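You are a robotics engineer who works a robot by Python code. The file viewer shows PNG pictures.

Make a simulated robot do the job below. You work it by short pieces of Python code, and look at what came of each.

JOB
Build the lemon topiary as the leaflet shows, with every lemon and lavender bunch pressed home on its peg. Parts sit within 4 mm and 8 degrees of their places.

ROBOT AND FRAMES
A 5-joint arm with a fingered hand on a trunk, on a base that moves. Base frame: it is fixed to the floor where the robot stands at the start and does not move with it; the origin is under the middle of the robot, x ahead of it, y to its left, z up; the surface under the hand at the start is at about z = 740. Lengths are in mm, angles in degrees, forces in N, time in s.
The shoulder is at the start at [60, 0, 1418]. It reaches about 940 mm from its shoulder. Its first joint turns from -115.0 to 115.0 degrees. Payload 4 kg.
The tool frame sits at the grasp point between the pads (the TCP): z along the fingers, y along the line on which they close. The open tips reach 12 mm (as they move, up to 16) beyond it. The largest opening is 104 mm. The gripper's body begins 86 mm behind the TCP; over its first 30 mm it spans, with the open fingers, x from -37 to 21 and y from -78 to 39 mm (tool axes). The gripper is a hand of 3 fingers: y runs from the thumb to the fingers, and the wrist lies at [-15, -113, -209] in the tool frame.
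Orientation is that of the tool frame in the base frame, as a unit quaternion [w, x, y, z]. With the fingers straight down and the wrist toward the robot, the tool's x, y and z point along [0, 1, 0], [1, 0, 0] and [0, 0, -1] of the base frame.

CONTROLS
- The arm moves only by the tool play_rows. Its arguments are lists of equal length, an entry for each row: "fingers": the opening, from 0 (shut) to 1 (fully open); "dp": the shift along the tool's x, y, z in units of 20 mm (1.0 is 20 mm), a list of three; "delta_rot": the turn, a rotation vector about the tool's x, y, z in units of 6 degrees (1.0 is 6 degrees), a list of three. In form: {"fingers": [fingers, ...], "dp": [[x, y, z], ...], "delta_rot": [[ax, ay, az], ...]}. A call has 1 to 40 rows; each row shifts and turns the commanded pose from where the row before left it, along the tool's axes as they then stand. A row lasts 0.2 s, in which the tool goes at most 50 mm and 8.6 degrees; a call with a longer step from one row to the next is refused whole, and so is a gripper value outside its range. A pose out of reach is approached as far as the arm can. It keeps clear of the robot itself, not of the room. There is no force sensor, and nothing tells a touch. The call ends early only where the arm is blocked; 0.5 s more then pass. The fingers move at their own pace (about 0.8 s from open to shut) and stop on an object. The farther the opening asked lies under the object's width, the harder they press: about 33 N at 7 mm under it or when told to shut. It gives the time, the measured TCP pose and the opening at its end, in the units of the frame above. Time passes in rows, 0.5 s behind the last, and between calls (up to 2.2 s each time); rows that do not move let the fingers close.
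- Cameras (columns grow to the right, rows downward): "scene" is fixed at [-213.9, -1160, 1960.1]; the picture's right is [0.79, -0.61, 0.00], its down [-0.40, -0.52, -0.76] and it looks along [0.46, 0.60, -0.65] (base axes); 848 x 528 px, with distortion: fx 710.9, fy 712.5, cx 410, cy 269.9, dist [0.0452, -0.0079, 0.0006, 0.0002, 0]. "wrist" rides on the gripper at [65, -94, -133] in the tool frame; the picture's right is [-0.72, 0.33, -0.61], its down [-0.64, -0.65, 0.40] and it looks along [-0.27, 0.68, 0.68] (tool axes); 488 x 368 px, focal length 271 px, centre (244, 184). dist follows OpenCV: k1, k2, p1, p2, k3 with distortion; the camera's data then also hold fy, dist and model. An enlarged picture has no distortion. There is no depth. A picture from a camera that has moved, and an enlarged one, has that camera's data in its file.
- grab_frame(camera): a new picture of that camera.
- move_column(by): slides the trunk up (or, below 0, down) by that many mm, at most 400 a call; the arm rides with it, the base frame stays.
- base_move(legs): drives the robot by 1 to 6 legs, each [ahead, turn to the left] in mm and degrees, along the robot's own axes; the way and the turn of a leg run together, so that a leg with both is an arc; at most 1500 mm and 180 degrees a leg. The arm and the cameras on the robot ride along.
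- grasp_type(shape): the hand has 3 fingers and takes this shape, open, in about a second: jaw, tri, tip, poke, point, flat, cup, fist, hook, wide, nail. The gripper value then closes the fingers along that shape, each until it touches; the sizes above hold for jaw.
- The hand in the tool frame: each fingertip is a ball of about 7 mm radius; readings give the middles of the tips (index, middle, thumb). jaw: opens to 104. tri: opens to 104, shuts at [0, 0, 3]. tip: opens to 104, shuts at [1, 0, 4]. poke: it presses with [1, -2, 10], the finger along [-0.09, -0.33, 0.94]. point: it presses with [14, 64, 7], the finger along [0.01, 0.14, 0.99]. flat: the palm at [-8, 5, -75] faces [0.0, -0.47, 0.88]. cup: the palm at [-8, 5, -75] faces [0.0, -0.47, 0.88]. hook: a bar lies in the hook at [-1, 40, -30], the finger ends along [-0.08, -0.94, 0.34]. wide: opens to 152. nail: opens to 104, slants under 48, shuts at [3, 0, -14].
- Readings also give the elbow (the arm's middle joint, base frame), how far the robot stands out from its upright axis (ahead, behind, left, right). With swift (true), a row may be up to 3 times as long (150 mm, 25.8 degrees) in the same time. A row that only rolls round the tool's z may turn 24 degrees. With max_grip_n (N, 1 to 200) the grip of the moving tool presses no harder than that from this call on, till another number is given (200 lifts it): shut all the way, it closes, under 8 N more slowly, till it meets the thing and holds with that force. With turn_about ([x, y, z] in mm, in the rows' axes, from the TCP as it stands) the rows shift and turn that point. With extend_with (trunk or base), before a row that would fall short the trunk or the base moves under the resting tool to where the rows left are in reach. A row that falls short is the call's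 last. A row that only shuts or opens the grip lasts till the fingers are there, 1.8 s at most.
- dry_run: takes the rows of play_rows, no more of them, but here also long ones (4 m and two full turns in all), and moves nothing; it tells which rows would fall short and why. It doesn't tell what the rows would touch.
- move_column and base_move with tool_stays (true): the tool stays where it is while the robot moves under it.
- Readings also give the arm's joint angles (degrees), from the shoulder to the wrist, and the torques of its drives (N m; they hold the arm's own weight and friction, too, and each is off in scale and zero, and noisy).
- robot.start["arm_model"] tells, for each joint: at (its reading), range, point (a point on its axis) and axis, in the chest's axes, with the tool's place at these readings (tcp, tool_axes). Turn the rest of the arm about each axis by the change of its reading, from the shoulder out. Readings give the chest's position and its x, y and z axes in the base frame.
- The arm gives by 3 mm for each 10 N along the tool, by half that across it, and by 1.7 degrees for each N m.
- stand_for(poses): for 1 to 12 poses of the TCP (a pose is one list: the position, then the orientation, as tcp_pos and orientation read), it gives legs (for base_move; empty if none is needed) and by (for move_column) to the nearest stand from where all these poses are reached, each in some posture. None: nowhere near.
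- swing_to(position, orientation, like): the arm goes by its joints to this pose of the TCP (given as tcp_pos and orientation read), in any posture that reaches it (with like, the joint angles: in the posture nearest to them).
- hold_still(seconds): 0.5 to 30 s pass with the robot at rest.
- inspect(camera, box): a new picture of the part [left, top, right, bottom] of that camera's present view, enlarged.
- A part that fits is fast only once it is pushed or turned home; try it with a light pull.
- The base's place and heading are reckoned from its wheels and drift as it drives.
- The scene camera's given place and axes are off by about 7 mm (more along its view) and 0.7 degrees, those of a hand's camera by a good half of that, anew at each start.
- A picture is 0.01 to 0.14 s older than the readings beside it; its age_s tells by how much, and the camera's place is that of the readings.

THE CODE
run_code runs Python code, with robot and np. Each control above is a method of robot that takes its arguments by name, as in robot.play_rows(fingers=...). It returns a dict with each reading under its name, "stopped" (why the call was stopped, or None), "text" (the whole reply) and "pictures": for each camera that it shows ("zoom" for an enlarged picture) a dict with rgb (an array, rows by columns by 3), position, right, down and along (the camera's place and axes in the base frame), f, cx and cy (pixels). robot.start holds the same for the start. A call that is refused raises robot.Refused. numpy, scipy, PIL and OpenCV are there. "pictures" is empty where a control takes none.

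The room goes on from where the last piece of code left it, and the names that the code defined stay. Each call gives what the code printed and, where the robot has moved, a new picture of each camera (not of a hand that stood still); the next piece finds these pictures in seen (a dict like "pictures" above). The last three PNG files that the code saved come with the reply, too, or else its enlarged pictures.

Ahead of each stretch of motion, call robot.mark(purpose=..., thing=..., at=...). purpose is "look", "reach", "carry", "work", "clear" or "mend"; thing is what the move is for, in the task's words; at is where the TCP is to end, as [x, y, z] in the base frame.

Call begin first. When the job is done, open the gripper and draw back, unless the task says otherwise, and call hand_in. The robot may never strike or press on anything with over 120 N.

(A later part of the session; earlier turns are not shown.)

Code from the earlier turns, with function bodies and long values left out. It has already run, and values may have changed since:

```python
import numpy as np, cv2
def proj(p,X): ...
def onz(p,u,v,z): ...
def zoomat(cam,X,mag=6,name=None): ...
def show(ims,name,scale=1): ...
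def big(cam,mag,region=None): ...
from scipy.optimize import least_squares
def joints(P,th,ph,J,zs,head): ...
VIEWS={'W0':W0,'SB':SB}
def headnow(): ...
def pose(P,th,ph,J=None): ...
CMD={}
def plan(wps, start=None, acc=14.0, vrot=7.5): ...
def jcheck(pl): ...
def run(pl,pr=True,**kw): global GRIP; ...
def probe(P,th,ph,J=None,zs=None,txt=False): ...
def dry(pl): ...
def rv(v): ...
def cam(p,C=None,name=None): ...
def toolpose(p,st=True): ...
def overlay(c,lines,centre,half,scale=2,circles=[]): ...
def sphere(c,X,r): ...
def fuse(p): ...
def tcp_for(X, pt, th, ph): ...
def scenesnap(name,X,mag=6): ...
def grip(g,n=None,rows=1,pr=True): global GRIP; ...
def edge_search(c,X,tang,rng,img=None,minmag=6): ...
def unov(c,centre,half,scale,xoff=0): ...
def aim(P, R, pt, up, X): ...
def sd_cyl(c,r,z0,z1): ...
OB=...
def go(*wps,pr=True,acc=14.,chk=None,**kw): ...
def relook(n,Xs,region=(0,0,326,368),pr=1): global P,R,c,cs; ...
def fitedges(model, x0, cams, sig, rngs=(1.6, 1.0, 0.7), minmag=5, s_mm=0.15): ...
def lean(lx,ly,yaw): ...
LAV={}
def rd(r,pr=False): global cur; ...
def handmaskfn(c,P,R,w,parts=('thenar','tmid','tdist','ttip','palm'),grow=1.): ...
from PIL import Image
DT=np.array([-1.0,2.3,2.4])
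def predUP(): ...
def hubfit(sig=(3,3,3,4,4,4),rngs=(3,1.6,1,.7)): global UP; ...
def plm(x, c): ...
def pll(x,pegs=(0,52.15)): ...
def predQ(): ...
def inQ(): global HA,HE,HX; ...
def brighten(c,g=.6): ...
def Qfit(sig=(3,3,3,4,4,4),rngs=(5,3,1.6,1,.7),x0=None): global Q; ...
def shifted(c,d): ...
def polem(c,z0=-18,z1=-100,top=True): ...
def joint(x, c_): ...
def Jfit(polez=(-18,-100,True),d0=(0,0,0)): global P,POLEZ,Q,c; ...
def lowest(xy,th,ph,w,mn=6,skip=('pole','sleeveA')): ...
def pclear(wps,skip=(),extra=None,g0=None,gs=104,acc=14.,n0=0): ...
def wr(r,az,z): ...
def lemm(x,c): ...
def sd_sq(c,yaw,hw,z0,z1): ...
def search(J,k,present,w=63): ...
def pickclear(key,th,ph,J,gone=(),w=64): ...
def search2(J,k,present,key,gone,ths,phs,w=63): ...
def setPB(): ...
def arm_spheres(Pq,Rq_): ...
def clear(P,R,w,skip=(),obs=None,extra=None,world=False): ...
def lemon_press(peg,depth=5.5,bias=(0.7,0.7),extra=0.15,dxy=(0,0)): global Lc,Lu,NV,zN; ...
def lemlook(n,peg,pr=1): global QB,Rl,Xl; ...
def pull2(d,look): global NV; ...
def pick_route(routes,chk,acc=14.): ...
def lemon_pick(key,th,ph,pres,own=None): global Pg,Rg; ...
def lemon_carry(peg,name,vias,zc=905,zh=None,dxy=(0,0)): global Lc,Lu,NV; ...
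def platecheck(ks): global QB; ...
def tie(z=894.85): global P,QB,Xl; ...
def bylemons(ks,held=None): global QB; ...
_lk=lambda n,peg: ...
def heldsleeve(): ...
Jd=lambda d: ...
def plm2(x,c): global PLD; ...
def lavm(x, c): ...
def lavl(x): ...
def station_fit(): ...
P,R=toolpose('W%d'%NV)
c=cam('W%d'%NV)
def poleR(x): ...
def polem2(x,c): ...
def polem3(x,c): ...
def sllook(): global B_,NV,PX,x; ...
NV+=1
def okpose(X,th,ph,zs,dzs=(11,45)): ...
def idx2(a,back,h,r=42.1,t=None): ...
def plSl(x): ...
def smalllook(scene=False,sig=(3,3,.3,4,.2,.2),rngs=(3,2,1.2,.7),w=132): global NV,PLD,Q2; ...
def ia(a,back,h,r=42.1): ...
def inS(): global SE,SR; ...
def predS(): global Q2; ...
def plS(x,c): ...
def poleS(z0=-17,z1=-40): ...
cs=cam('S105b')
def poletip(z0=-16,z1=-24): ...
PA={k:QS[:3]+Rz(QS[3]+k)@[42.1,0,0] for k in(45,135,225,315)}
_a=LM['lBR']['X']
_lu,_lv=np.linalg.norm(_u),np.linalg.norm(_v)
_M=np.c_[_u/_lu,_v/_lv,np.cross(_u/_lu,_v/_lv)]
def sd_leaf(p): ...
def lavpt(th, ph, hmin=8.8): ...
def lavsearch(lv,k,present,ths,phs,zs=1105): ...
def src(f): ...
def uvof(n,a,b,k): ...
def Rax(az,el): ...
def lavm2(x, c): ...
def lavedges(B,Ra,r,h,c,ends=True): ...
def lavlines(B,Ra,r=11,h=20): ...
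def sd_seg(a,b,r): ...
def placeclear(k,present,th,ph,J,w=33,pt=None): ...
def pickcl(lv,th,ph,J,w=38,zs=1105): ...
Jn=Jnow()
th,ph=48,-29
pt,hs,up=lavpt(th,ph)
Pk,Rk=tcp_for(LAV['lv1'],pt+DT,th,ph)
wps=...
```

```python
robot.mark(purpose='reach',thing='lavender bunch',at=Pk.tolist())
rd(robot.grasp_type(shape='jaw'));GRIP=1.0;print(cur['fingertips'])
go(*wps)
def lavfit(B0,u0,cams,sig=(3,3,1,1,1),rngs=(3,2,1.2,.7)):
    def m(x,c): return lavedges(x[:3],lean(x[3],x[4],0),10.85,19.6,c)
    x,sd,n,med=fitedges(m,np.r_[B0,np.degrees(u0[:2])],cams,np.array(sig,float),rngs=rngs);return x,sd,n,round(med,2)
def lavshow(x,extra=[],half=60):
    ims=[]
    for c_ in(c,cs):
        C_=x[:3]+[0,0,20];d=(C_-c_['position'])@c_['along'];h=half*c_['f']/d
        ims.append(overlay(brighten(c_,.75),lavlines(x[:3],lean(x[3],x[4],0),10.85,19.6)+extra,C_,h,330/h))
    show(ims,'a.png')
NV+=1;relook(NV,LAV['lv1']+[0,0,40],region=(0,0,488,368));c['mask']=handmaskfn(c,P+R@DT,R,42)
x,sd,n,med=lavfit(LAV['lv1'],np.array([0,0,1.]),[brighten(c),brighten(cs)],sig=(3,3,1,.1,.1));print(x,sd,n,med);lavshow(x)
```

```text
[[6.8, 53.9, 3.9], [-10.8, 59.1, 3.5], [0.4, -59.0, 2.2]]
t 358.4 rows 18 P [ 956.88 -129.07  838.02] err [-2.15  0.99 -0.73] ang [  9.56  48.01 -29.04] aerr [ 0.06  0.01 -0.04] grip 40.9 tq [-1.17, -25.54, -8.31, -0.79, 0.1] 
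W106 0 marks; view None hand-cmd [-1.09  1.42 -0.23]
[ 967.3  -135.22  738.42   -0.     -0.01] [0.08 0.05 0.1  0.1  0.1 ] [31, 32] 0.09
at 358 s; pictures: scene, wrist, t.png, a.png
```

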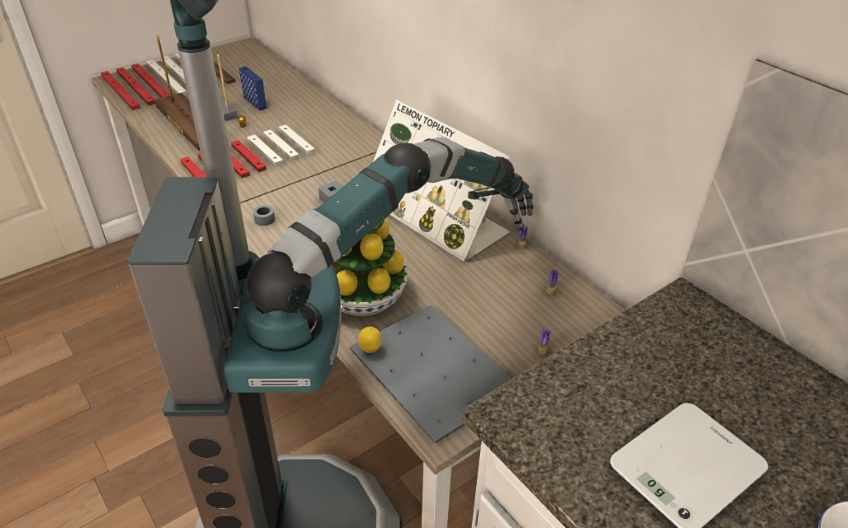

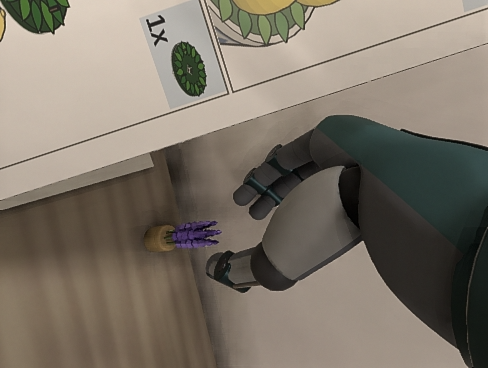

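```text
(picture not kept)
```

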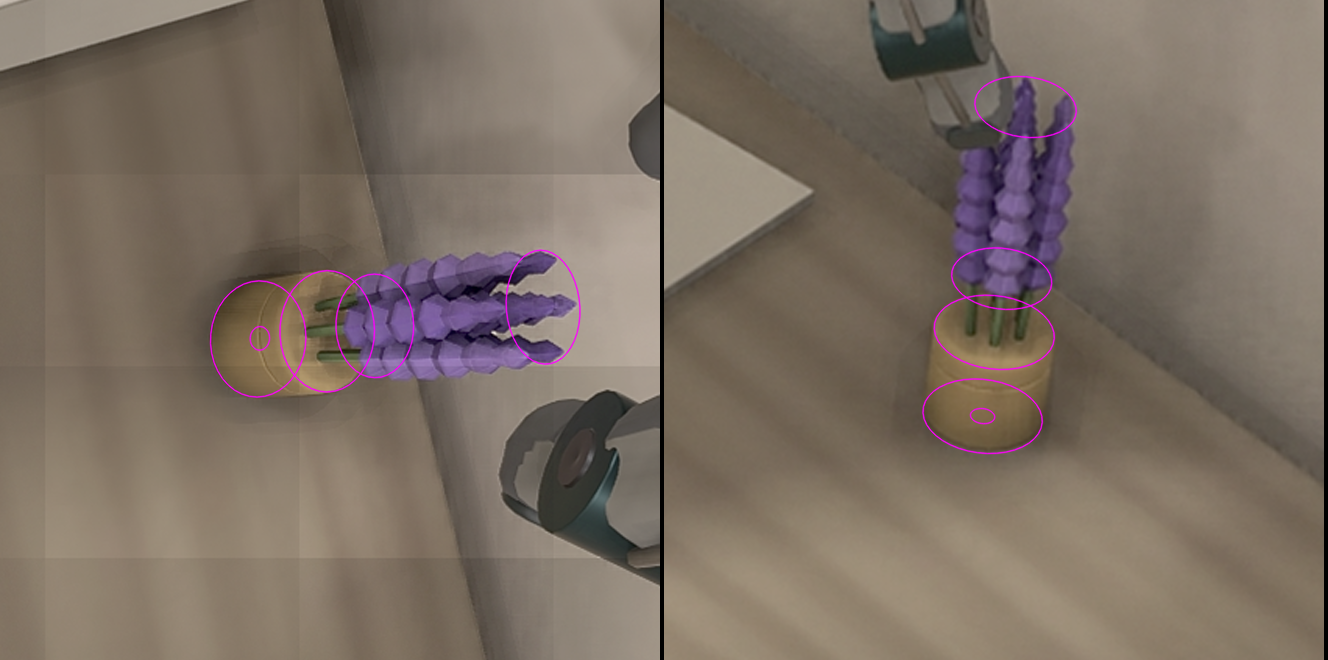

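```python
LAV['lv1']=x[:3].copy()
C_=x[:3]+[0,0,20];d=(C_-c['position'])@c['along'];h=60*c['f']/d;uv=unov(c,C_,h,330/h)
print('table back edge',onz(c,*uv(327,5),738.3),onz(c,*uv(485,650),738.3))
E=lambda a,b,z=0:_a+_M@[a,b,z]
edge=[E(0,t) for t in np.linspace(0,_lv,40)]
edge=[e_ for e_ in edge if (e_-c['position'])@c['along']>20]
im=brighten(c)['rgb'].copy()
for l,col in((edge,(255,0,255)),([[1027,y_,738.3] for y_ in(-200,-50)],(0,255,255))):
    cv2.polylines(im,[np.int32(proj(c,np.array(l,float)))],False,col,2)
Image.fromarray(im).resize((976,736)).save('a.png')
print(c['position'],E(0,0),E(0,_lv))
```

```text
table back edge [1004.59  -74.2   738.3 ] [1002.72 -217.38  738.3 ]
[814.1  -98.07 943.67] [796.85 -94.18 743.03] [ 943.74  -74.72 1003.81]
at 358 s; pictures: a.png
```

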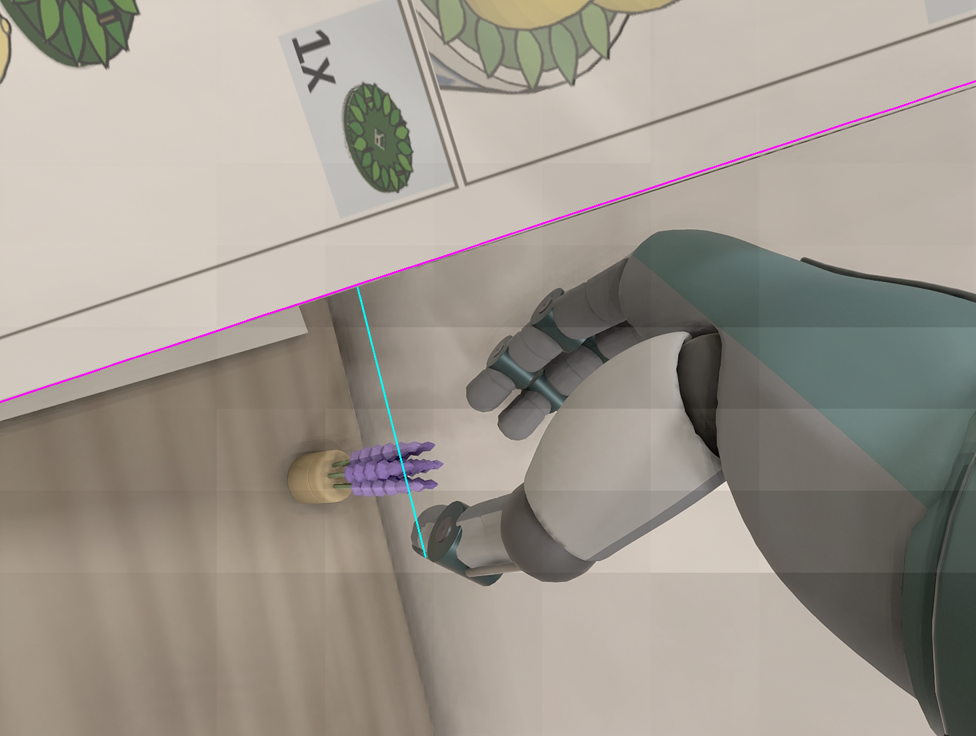

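```python
p=scenesnap('Swall',np.array([1028,-548,905.]));cw=cam('Swall');Image.fromarray(overlay(cw,[[[1030,-548,905],[1030,-700,905]],[[900,-548,905],[1030,-548,905]],([[1010,-548,905],[1010,-700,905]],(0,255,255))],np.array([1028,-560,905.]),200,1.6)).save('a.png')
w_=aim(P,R,pt+DT,up,LAV['lv1']);print(w_,CMD['P'])
wps=[dict(w_,P=w_['P']+[0,0,62],b=12,v=20),dict(w_,v=18)]
OB['lv1']=sd_cyl(LAV['lv1'][:2],11,738,811);print(pclear(wps,skip=['table']))
```

```text
{'P': array([ 964.99, -129.45,  754.8 ]), 'th': np.float64(47.991487634119956), 'ph': np.float64(-28.94746817362911)} [ 959.03 -130.06  838.74]
[(7.0, 'wall', 'mmid', 8, 22), (8.0, 'lv1', 'ttip', 8, 22), (11.5, 'leaflet', 'cam', 21, 22), (23.4, 'leaffoot', 'imid', 20, 22), (37.0, 'tray', 'arm', 0, 22)]
at 358 s; pictures: a.png
```

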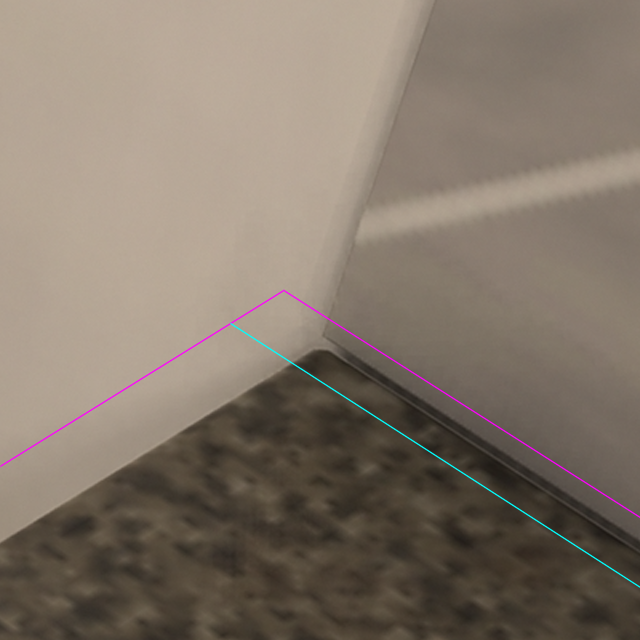

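```python
robot.mark(purpose='reach',thing='lavender bunch',at=w_['P'].tolist())
go(*wps)
def tipsvs(B,u):
    tp=P+(np.array(cur['fingertips'])+DT)@R.T-B;h=tp@u;q=tp-np.outer(h,u);yw=R[:,1]-u*(R[:,1]@u);yw/=np.linalg.norm(yw);xw=np.cross(yw,-u)
    print('tips (x,y,h | r)',[(round(a@xw,1),round(a@yw,1),round(b,1),round(np.linalg.norm(a),1)) for a,b in zip(q,h)].__repr__().replace('np.float64',''))
def tipl(c_): return [(sphere(c_,P+R@(np.array(t)+DT),7),(0,255,255)) for t in cur['fingertips']]
def lavshow(x,extra=[],half=50):
    ims=[]
    for c_ in(c,cs):
        C_=x[:3]+[0,0,20];d=(C_-c_['position'])@c_['along'];h=half*c_['f']/d
        ims.append(overlay(brighten(c_,.75),lavlines(x[:3],lean(x[3],x[4],0),10.85,19.6)+extra+tipl(c_),C_,h,330/h))
    show(ims,'a.png')
NV+=1;relook(NV,LAV['lv1']+[0,0,30],region=(0,0,488,368));c['mask']=handmaskfn(c,P+R@DT,R,cur['grip_width'])
x,sd,n,med=lavfit(LAV['lv1'],np.array([0,0,1.]),[brighten(c),brighten(cs)],sig=(1,1,.5,.1,.1),rngs=(1.5,1,.7));print(x,sd,n,med);tipsvs(x[:3],np.array([0,0,1.]));lavshow(x)
```

```text
t 359.9 rows 6 P [ 965.09 -129.24  754.75] err [ 0.1   0.21 -0.05] ang [  9.67  48.01 -28.97] aerr [ 0.2   0.02 -0.02] grip 41.0 tq [-1.36, -24.47, -8.63, -0.78, 0.1] 
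W107 0 marks; view None hand-cmd [ 0.11 -0.37 -0.12]
[ 966.55 -135.87  739.72    0.01   -0.01] [0.08 0.04 0.1  0.1  0.1 ] [26, 27] 0.08
tips (x,y,h | r) [((4.9), (30.1), (8.5), (30.5)), ((-11.9), (29.1), (12.6), (31.5)), ((-0.3), (-25.8), (10.4), (25.8))]
at 360 s; pictures: scene, wrist, t.png, a.png
```

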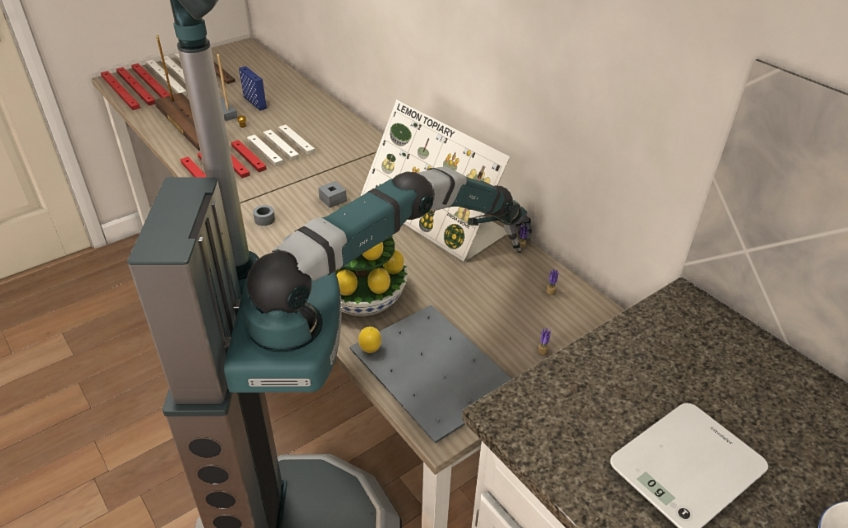

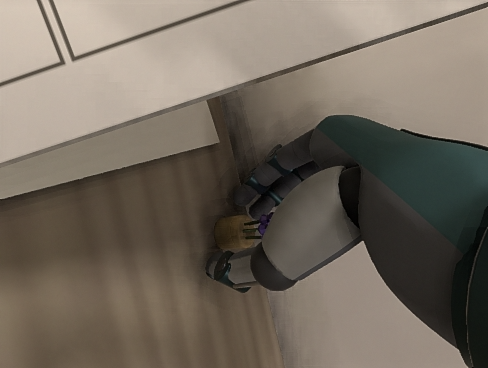

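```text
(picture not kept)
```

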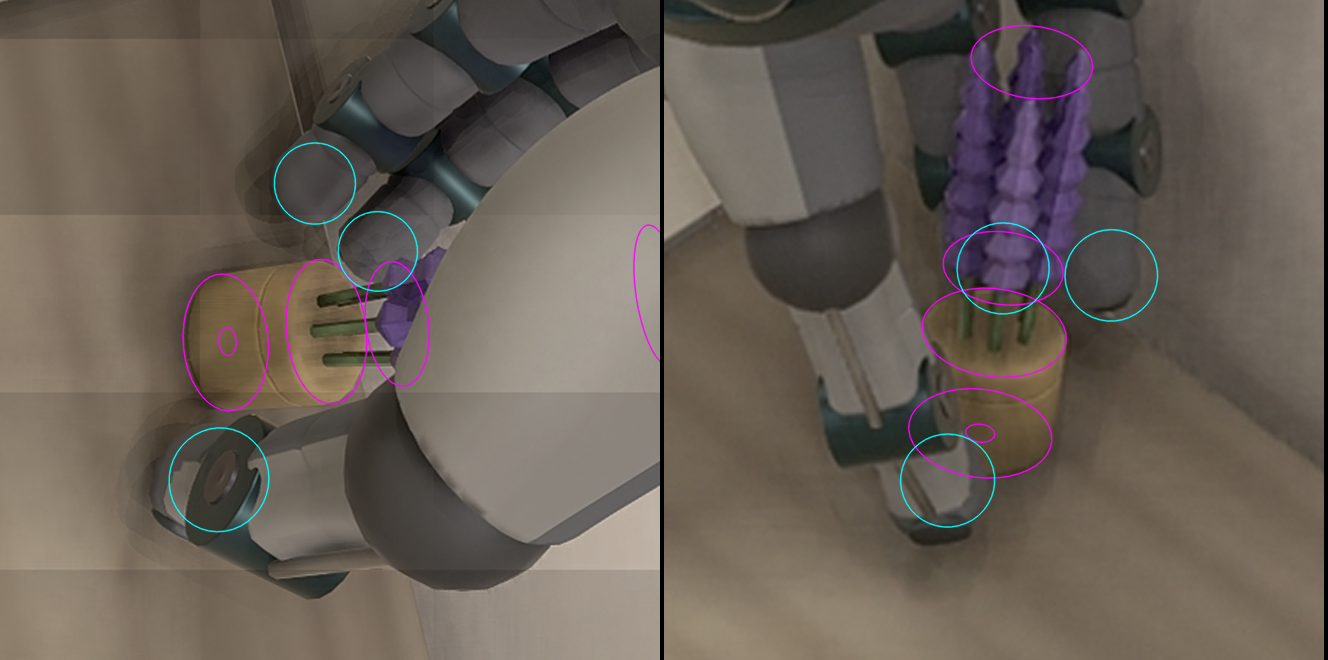

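```python
yw=R[:,1].copy();yw[2]=0;yw/=np.linalg.norm(yw);xw=np.cross(yw,[0,0,-1.])
Pn=CMD['P']-2*yw+.7*xw+[0,0,2.0];Bt=x[:3].copy()
run([pose(Pn,CMD['th'],CMD['ph'])+(.33,CMD['th'],CMD['ph'])],pr=False,max_grip_n=12);grip(0,12,rows=2)
NV+=1;relook(NV,LAV['lv1']+[0,0,30],region=(0,0,488,368));c['mask']=handmaskfn(c,P+R@DT,R,22,parts=('thenar','tmid','tdist','ttip','palm','itip','idist'))
x,sd,n,med=lavfit(Bt,np.array([0,0,1.]),[brighten(c),brighten(cs)],sig=(2,2,1,3,3),rngs=(2.5,1.5,1,.7));print(x,sd,n,med);tipsvs(x[:3],lean(x[3],x[4],0)[:,2]);lavshow(x)
```

```text
t 362.5 grip 20.1 [[6.2, 17.0, 2.6], [-10.6, 8.3, 4.0], [0.2, -19.2, 2.4]] None
W108 0 marks; view None hand-cmd [ 0.07 -0.61 -1.21]
[ 966.55 -136.11  739.86    1.39   -0.03] [0.45 0.17 0.22 2.1  1.37] [6, 16] 0.05
tips (x,y,h | r) [((6.2), (17.1), (10.0), (18.2)), ((-10.1), (8.2), (14.0), (13.0)), ((0.6), (-19.2), (10.7), (19.2))]
at 362 s; pictures: scene, wrist, t.png, a.png
```

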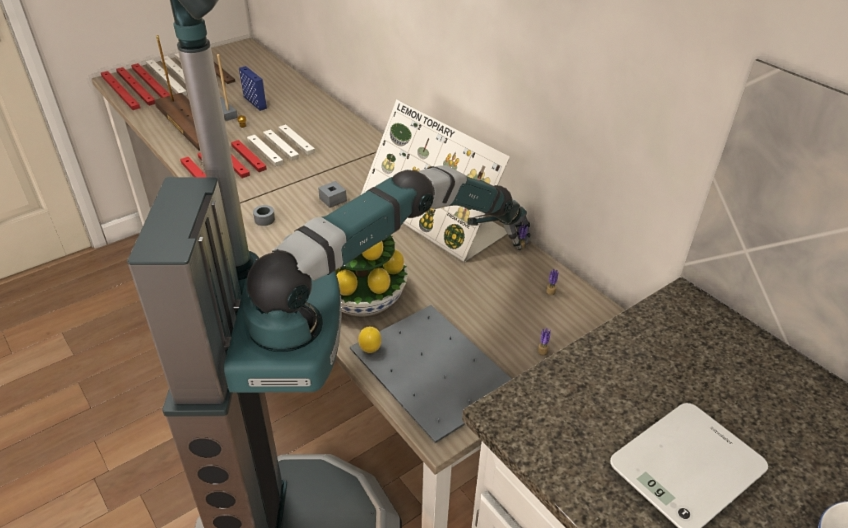

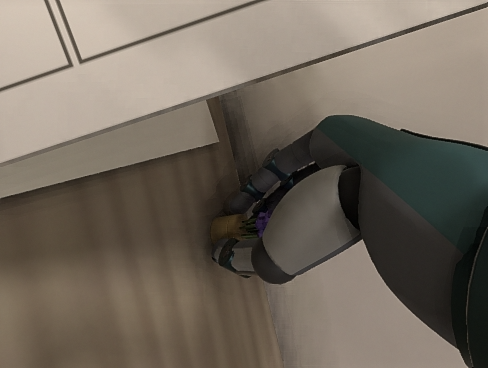

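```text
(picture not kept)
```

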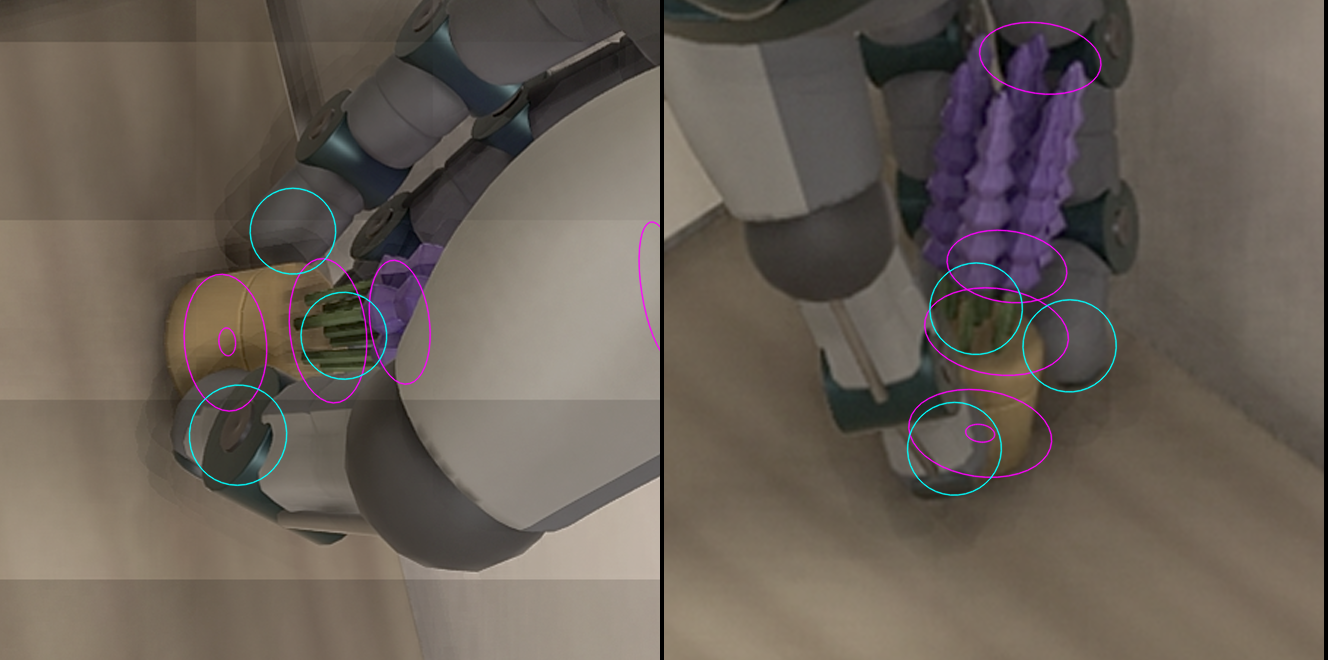

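```python
best=[]
for dx in(2,4,6):
    x,sd,n,med=lavfit(Bt+dx*xw,np.array([0,0,1.]),[brighten(c),brighten(cs)],sig=(2,2,1,4,4),rngs=(2.5,1.5,1,.7));print(x,sd,n,med);best.append((-sum(n),med,x))
x=sorted(best,key=lambda t:t[:2])[0][2];tipsvs(x[:3],lean(x[3],x[4],0)[:,2]);lavshow(x,half=45)
z=zoomat('wrist',x[:3]+[0,0,12],5);Image.fromarray(brighten(z)['rgb']).resize((976,736),Image.BICUBIC).save('b.png');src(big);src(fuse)
```

```text
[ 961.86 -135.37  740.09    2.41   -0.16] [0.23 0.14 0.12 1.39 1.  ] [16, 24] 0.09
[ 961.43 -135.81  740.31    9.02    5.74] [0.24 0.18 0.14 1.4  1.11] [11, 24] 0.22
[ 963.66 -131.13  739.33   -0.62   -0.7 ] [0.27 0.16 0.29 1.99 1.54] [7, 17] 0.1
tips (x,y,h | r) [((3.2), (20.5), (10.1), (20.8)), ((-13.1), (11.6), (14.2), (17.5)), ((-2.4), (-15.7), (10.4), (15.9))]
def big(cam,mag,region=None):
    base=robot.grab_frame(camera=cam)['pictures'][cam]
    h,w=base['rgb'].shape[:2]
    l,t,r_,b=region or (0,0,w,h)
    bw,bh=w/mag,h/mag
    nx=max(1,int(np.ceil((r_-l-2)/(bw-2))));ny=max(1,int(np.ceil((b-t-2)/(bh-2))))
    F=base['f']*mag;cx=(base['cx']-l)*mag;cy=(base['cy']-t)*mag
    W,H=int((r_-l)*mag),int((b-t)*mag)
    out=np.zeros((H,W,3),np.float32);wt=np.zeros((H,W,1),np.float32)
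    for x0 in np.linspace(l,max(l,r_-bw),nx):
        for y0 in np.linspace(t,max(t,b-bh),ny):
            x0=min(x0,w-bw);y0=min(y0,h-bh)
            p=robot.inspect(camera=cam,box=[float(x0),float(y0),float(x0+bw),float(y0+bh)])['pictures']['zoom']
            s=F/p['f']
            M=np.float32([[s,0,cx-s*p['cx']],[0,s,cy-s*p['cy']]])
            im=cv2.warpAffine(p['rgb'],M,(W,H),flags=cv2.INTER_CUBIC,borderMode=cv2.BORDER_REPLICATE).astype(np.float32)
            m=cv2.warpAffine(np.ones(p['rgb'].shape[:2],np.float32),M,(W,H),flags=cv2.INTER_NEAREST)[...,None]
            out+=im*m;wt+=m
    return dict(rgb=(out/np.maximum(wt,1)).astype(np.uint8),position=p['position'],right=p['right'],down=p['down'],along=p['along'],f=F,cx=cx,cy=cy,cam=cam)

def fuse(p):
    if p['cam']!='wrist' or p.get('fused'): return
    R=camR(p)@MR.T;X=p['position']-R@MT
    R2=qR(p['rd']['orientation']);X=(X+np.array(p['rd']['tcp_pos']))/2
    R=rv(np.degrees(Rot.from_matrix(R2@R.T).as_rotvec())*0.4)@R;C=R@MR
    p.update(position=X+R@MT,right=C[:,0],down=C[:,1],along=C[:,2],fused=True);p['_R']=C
at 362 s; pictures: a.png, b.png
```

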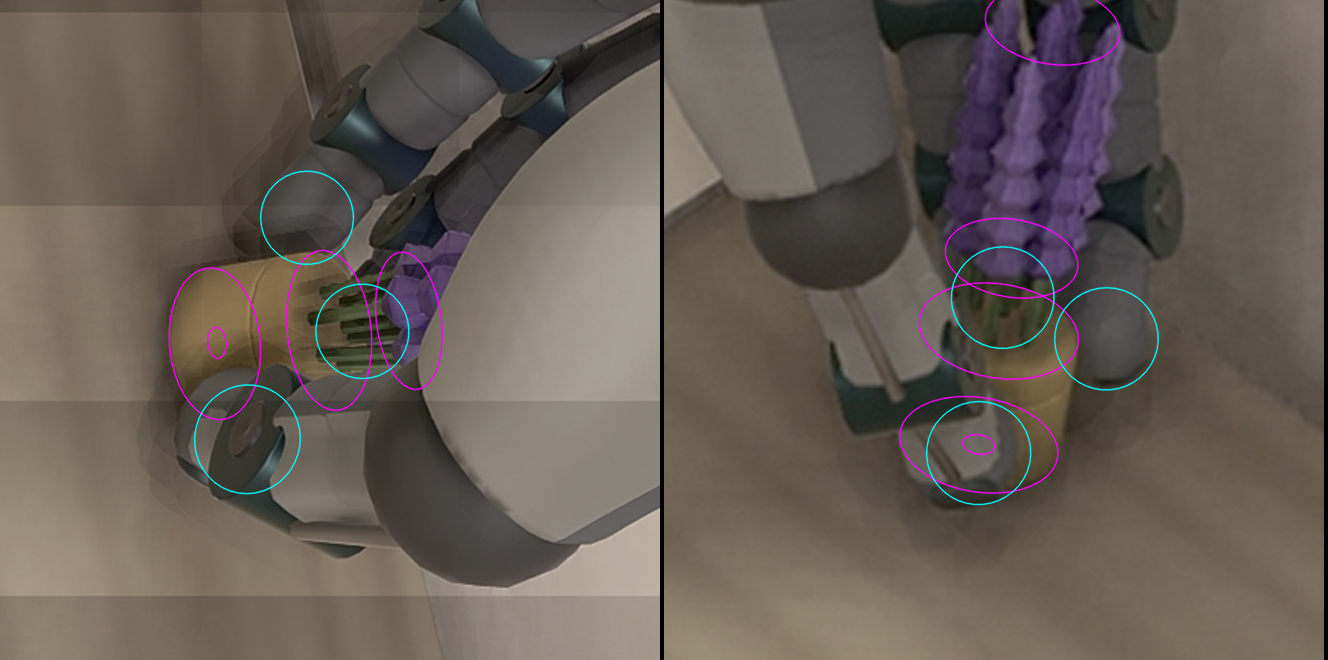

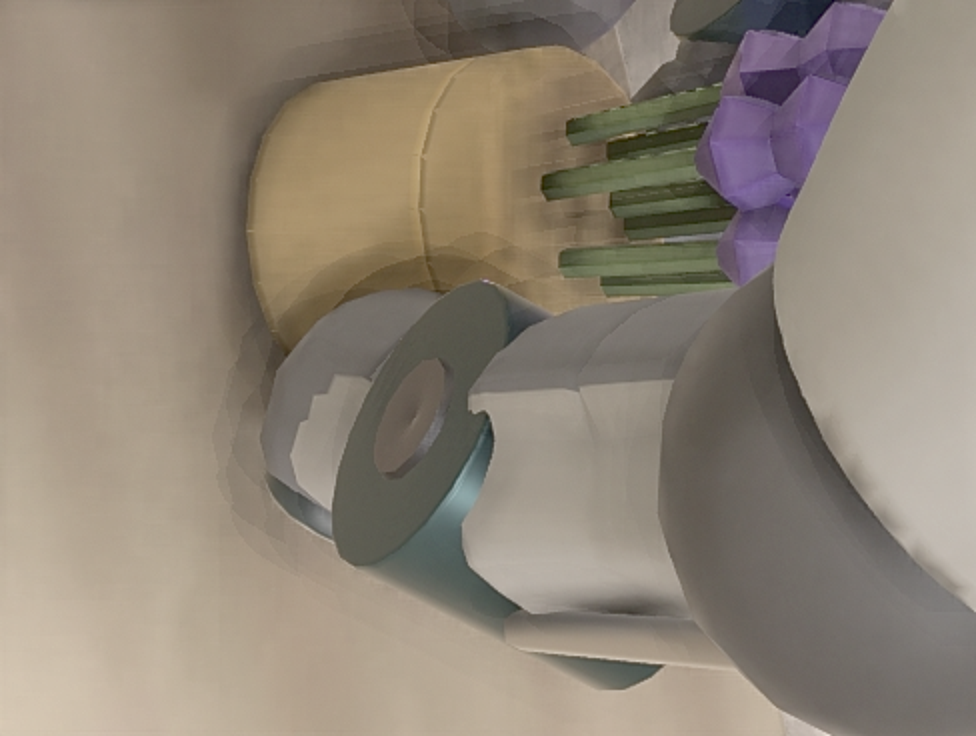

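```python
Pn=CMD['P']+7.2*xw+[0,0,0.2]
print(pclear([dict(P=Pn)],g0=.36,skip=['table','lv1']))
robot.mark(purpose='mend',thing='lavender bunch',at=Pn.tolist())
grip(.36,pr=False);run([pose(CMD['P']+(Pn-CMD['P'])*k,CMD['th'],CMD['ph'])+(.36,CMD['th'],CMD['ph']) for k in(.5,1)])
NV+=1;relook(NV,LAV['lv1']+[0,0,30],region=(0,0,488,368));c['mask']=handmaskfn(c,P+R@DT,R,cur['grip_width'])
x,sd,n,med=lavfit(Bt+5.4*xw,np.array([0,0,1.]),[brighten(c),brighten(cs)],sig=(2,2,.7,.1,.1),rngs=(2.5,1.5,1,.7));print(x,sd,n,med);tipsvs(x[:3],np.array([0,0,1.]));lavshow(x,half=45)
```

```text
[(7.7, 'leaflet', 'wrist', 1, 2), (12.7, 'wall', 'mmid', 0, 2), (19.7, 'leaffoot', 'imid', 1, 2), (37.0, 'tray', 'arm', 0, 2), (109.1, 'smallplate', 'arm', 1, 2)]
t 364.3 rows 2 P [ 958.56 -125.15  756.36] err [-0.53 -1.32 -0.64] ang [ 10.    47.9  -28.77] aerr [ 0.04 -0.09  0.18] grip 38.8 tq [-1.02, -25.38, -8.06, -0.79, 0.09] 
W109 0 marks; view None hand-cmd [-0.36 -1.1  -0.82]
[ 965.89 -132.48  738.5     0.     -0.01] [0.14 0.11 0.25 0.1  0.1 ] [10, 20] 0.13
tips (x,y,h | r) [((8.7), (24.0), (10.4), (25.5)), ((-7.0), (24.7), (16.2), (25.7)), ((3.7), (-27.8), (12.1), (28.0))]
at 364 s; pictures: scene, wrist, t.png, a.png
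```

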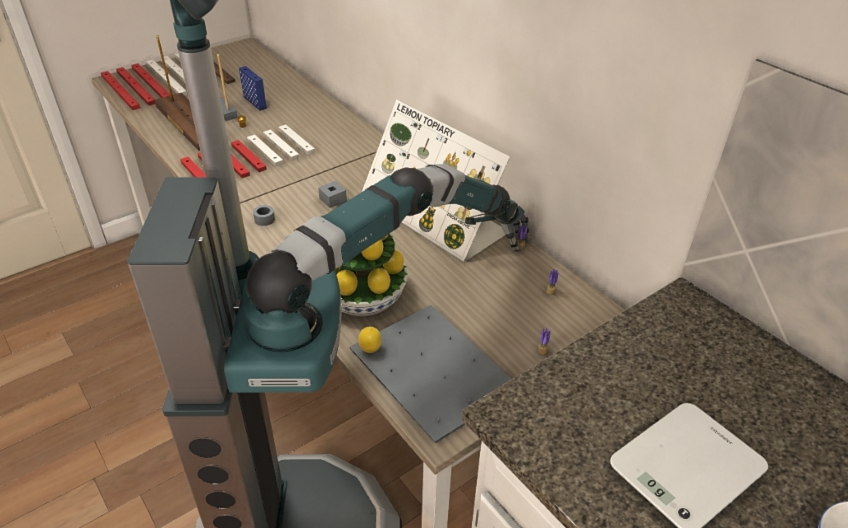

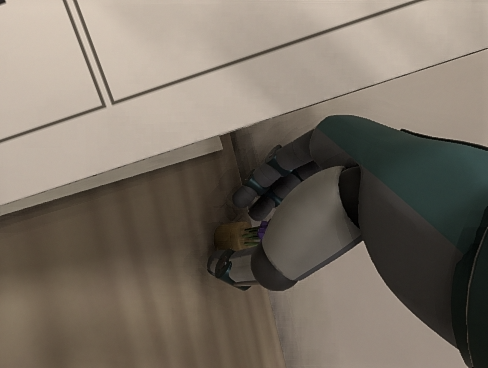

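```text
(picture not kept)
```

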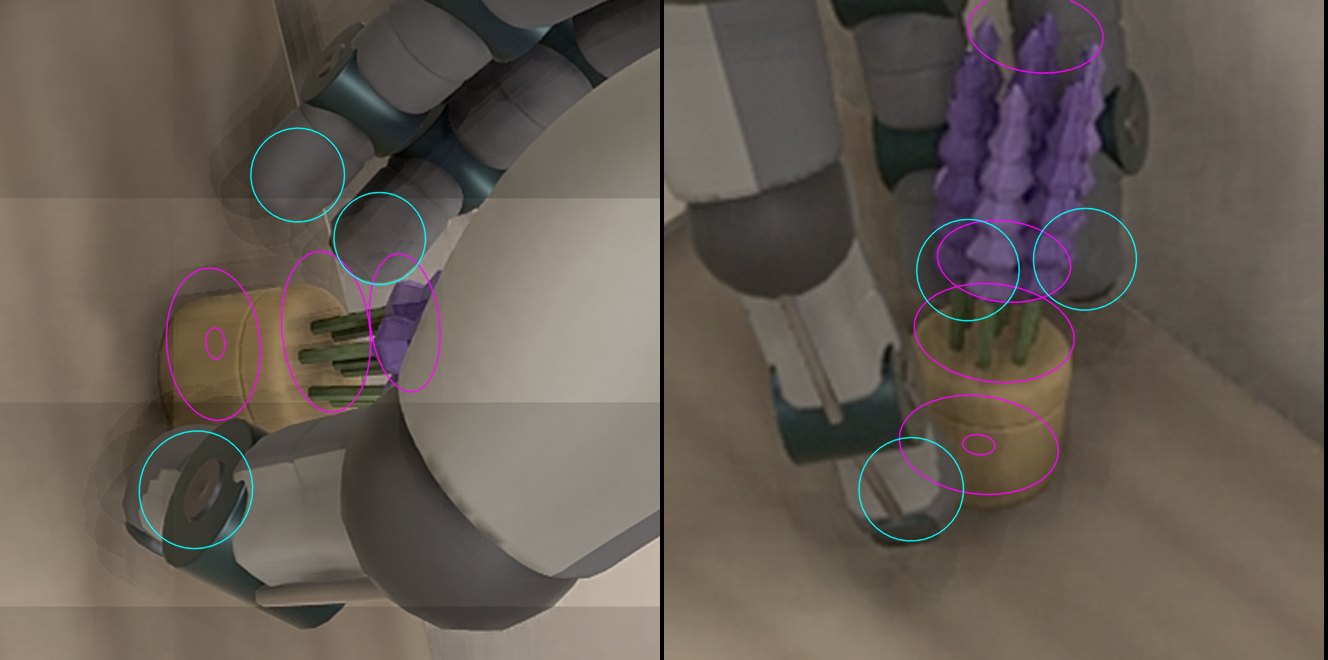

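```python
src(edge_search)
def tan(rgb):
    f=cv2.GaussianBlur(rgb.astype(np.float32),(0,0),1.2)+3;return np.clip((np.log((f[...,0]+f[...,1])/2/f[...,2])-.15)*400,0,255)
ims=[]
for nm in('W106','S106','W108','S108','W109','S109'):
    c_=cam(nm);C_=x[:3]+[0,0,15];d=(C_-c_['position'])@c_['along'];h=30*c_['f']/d
    t=tan(c_['rgb']).astype(np.uint8);ims.append(overlay(dict(c_,rgb=np.dstack([t]*3)),[],C_,h,125/h))
show(ims,'a.png')
```

```text
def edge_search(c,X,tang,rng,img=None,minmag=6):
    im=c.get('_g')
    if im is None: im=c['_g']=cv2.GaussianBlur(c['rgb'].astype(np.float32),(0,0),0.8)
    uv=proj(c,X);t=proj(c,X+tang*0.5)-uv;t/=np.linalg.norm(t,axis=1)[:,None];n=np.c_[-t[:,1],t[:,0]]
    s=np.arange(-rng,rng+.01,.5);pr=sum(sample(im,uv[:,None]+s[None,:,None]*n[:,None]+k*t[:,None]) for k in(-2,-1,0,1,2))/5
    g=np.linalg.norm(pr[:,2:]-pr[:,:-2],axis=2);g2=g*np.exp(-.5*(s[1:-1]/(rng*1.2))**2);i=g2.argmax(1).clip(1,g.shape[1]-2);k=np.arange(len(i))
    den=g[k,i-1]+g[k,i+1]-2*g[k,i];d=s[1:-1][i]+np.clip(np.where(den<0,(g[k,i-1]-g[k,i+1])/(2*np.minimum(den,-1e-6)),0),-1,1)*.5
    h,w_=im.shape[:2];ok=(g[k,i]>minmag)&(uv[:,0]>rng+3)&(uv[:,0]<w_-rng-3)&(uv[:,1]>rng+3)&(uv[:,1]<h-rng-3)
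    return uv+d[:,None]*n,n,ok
at 364 s; pictures: a.png
```

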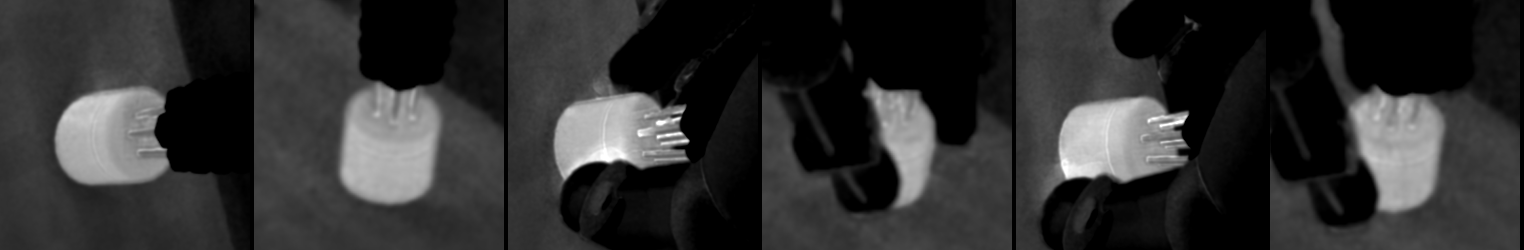

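```python
from scipy.spatial import ConvexHull
_aa=np.linspace(0,2*np.pi,48,endpoint=False)
def basepts(r=10.9,h=19.9,ch=.6): return np.vstack([np.c_[rr*np.cos(_aa),rr*np.sin(_aa),0*_aa+z] for rr,z in((r-ch,0),(r,ch),(r,h-ch),(r-ch,h))])
BP=basepts()
def hulld(c,B,Ra,e,pts=None):
    uv=proj(c,B+(BP if pts is None else pts)@Ra.T);H=ConvexHull(uv).equations;return (e@H[:,:2].T+H[:,2]).max(1)
def tanedge(c,B,Ra,grow=9,fn=None):
    px=c['f']/((B-c['position'])@c['along']);t=(fn or tan)(c['rgb']);C_=proj(c,B+Ra[:,2]*10);hw=int((15+grow)*px)
    l,tp=max(0,int(C_[0])-hw),max(0,int(C_[1])-hw);t=t[tp:int(C_[1])+hw,l:int(C_[0])+hw];k=max(1,int(round(8/px)));t=cv2.resize(t,None,fx=k,fy=k,interpolation=cv2.INTER_CUBIC)
    m=(t>105).astype(np.uint8);cs_,_=cv2.findContours(m,cv2.RETR_EXTERNAL,cv2.CHAIN_APPROX_NONE);e=max(cs_,key=cv2.contourArea)[:,0].astype(float)
    e=(e+.5)/k-.5+[l,tp];return e[np.linspace(0,len(e)-1,120).astype(int)],px
def hullfit(B0,Ra0,cams,sig=(4,4,2,3,3),extra=None,fn=None):
    E=[(c_,)+tanedge(c_,B0,Ra0,fn=fn) for c_ in cams]
    def pz(x): return B0+x[:3],rv(Ra0@[x[3],x[4],0])@Ra0
    x=np.zeros(5)
    for s in(3,1.2,.5,.3):
        def res(x):
            B,Ra=pz(x);d=np.concatenate([hulld(c_,B,Ra,e)/px for c_,e,px in E])
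            r_=np.where(d>0,d/np.sqrt(1+np.abs(d)/s),-s*np.sqrt(d*d/(d*d+s*s)))/.4
            return np.r_[r_,x/np.array(sig),[] if extra is None else extra(B,Ra)]
        so=least_squares(res,x,diff_step=1e-3,x_scale=[1,1,1,3,3]);x=so.x
    B,Ra=pz(x);d=[hulld(c_,B,Ra,e)/px for c_,e,px in E]
    print('hull',B,'axis',np.degrees(Ra[:2,2]),'sd',np.sqrt(np.diag(np.linalg.inv(so.jac.T@so.jac))),'on edge',[int((np.abs(q)<.4).sum()) for q in d],'out',[round(q.max(),1) for q in d])
    return B,Ra
def lavshow2(B,Ra,extra=[],half=45,hc=20,cams=None):
    ims=[]
    for c_ in cams or (c,cs):
        C_=B+Ra[:,2]*hc;d=(C_-c_['position'])@c_['along'];h=half*c_['f']/d
        ims.append(overlay(brighten(c_,.75),lavlines(B,Ra,10.9,19.9)+extra+tipl(c_),C_,h,330/h))
    show(ims,'a.png')
for nm in('106','107','108'): hullfit(LAV['lv1'],np.eye(3),[cam('W'+nm),cam('S'+nm)],sig=(5,5,3,3,3))
B,Ra=hullfit(LAV['lv1'],np.eye(3),[c,cs],sig=(5,5,3,.1,.1));tipsvs(B,Ra[:,2]);lavshow2(B,Ra)
```

```text
hull [ 967.08 -135.21  738.68] axis [0.38 0.19] sd [0.18 0.11 0.13 0.55 0.96] on edge [77, 87] out [np.float64(0.7), np.float64(0.8)]
hull [ 966.91 -135.9   739.58] axis [ 0.55 -0.61] sd [0.21 0.12 0.12 0.61 1.07] on edge [61, 62] out [np.float64(3.7), np.float64(0.7)]
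hull [ 964.   -134.89  740.29] axis [-4.11 -1.74] sd [0.32 0.22 0.18 1.21 1.67] on edge [21, 36] out [np.float64(3.6), np.float64(0.8)]
hull [ 962.5  -135.75  739.22] axis [-0.01 -0.01] sd [0.16 0.09 0.14 0.1  0.1 ] on edge [31, 62] out [np.float64(4.8), np.float64(1.0)]
tips (x,y,h | r) [((9.6), (28.6), (9.7), (30.2)), ((-6.0), (29.4), (15.5), (30.0)), ((4.7), (-23.2), (11.3), (23.6))]
at 364 s; pictures: a.png
```

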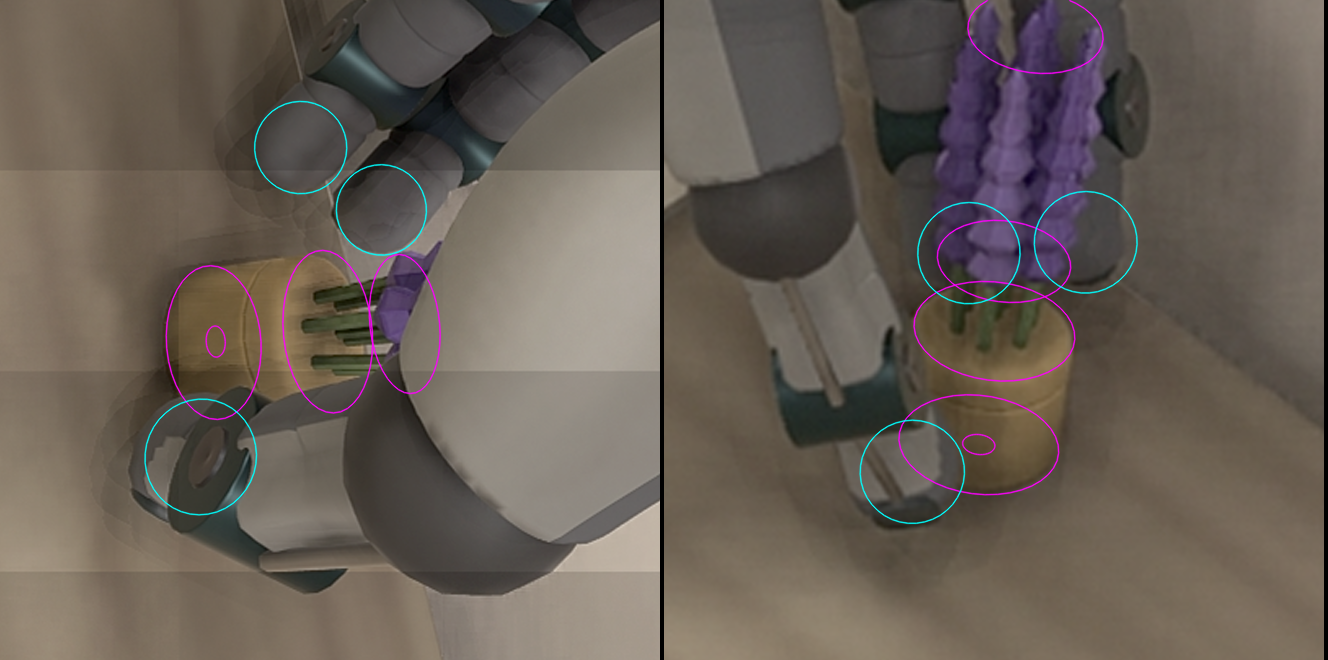

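```python
def tan(rgb):
    f=cv2.GaussianBlur(rgb.astype(np.float32),(0,0),1.0)+3
    return np.clip((np.log((f[...,0]+f[...,1])/2/f[...,2])-.15)*400,0,255)*np.clip((f[...,0]/f[...,1]-1.06)/.07,0,1)
for nm in('106','107','108'):
    B_,Ra_=hullfit(LAV['lv1'],np.eye(3),[cam('W'+nm),cam('S'+nm)],sig=(5,5,3,4,4))
P_,R_=toolpose('W108');tp=P_+(np.array(VIEWS['W108']['rd']['fingertips'])+DT)@R_.T-B_;h=tp@Ra_[:,2];print('old grip r',np.linalg.norm(tp-np.outer(h,Ra_[:,2]),axis=1),'h',h)
B,Ra=hullfit(LAV['lv1'],np.eye(3),[c,cs],sig=(5,5,3,.1,.1));tipsvs(B,Ra[:,2]);lavshow2(B,Ra)
ims=[]
for nm in('W108','S108'):
    c_=cam(nm);C_=B_+[0,0,20];d=(C_-c_['position'])@c_['along'];h=45*c_['f']/d;ims.append(overlay(brighten(c_,.7),lavlines(B_,Ra_,10.9,19.9),C_,h,300/h))
show(ims,'b.png')
```

```text
hull [ 967.05 -135.27  738.62] axis [0.51 0.48] sd [0.21 0.12 0.15 0.62 1.17] on edge [56, 59] out [np.float64(0.7), np.float64(0.7)]
hull [ 966.42 -135.81  739.18] axis [ 3.26 -0.98] sd [0.28 0.14 0.13 0.66 1.25] on edge [72, 39] out [np.float64(3.5), np.float64(0.9)]
hull [ 963.17 -135.24  738.43] axis [ 0.79 -0.28] sd [0.36 0.19 0.2  0.96 1.85] on edge [43, 27] out [np.float64(2.8), np.float64(0.5)]
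old grip r [19.89 16.74 16.79] h [11.27 15.35 12.41]
hull [ 962.43 -135.91  737.9 ] axis [ 0.   -0.01] sd [0.18 0.09 0.17 0.1  0.1 ] on edge [40, 23] out [np.float64(3.9), np.float64(1.7)]
tips (x,y,h | r) [((9.7), (28.7), (11.0), (30.3)), ((-5.9), (29.5), (16.8), (30.1)), ((4.8), (-23.0), (12.7), (23.5))]
at 364 s; pictures: a.png, b.png
```

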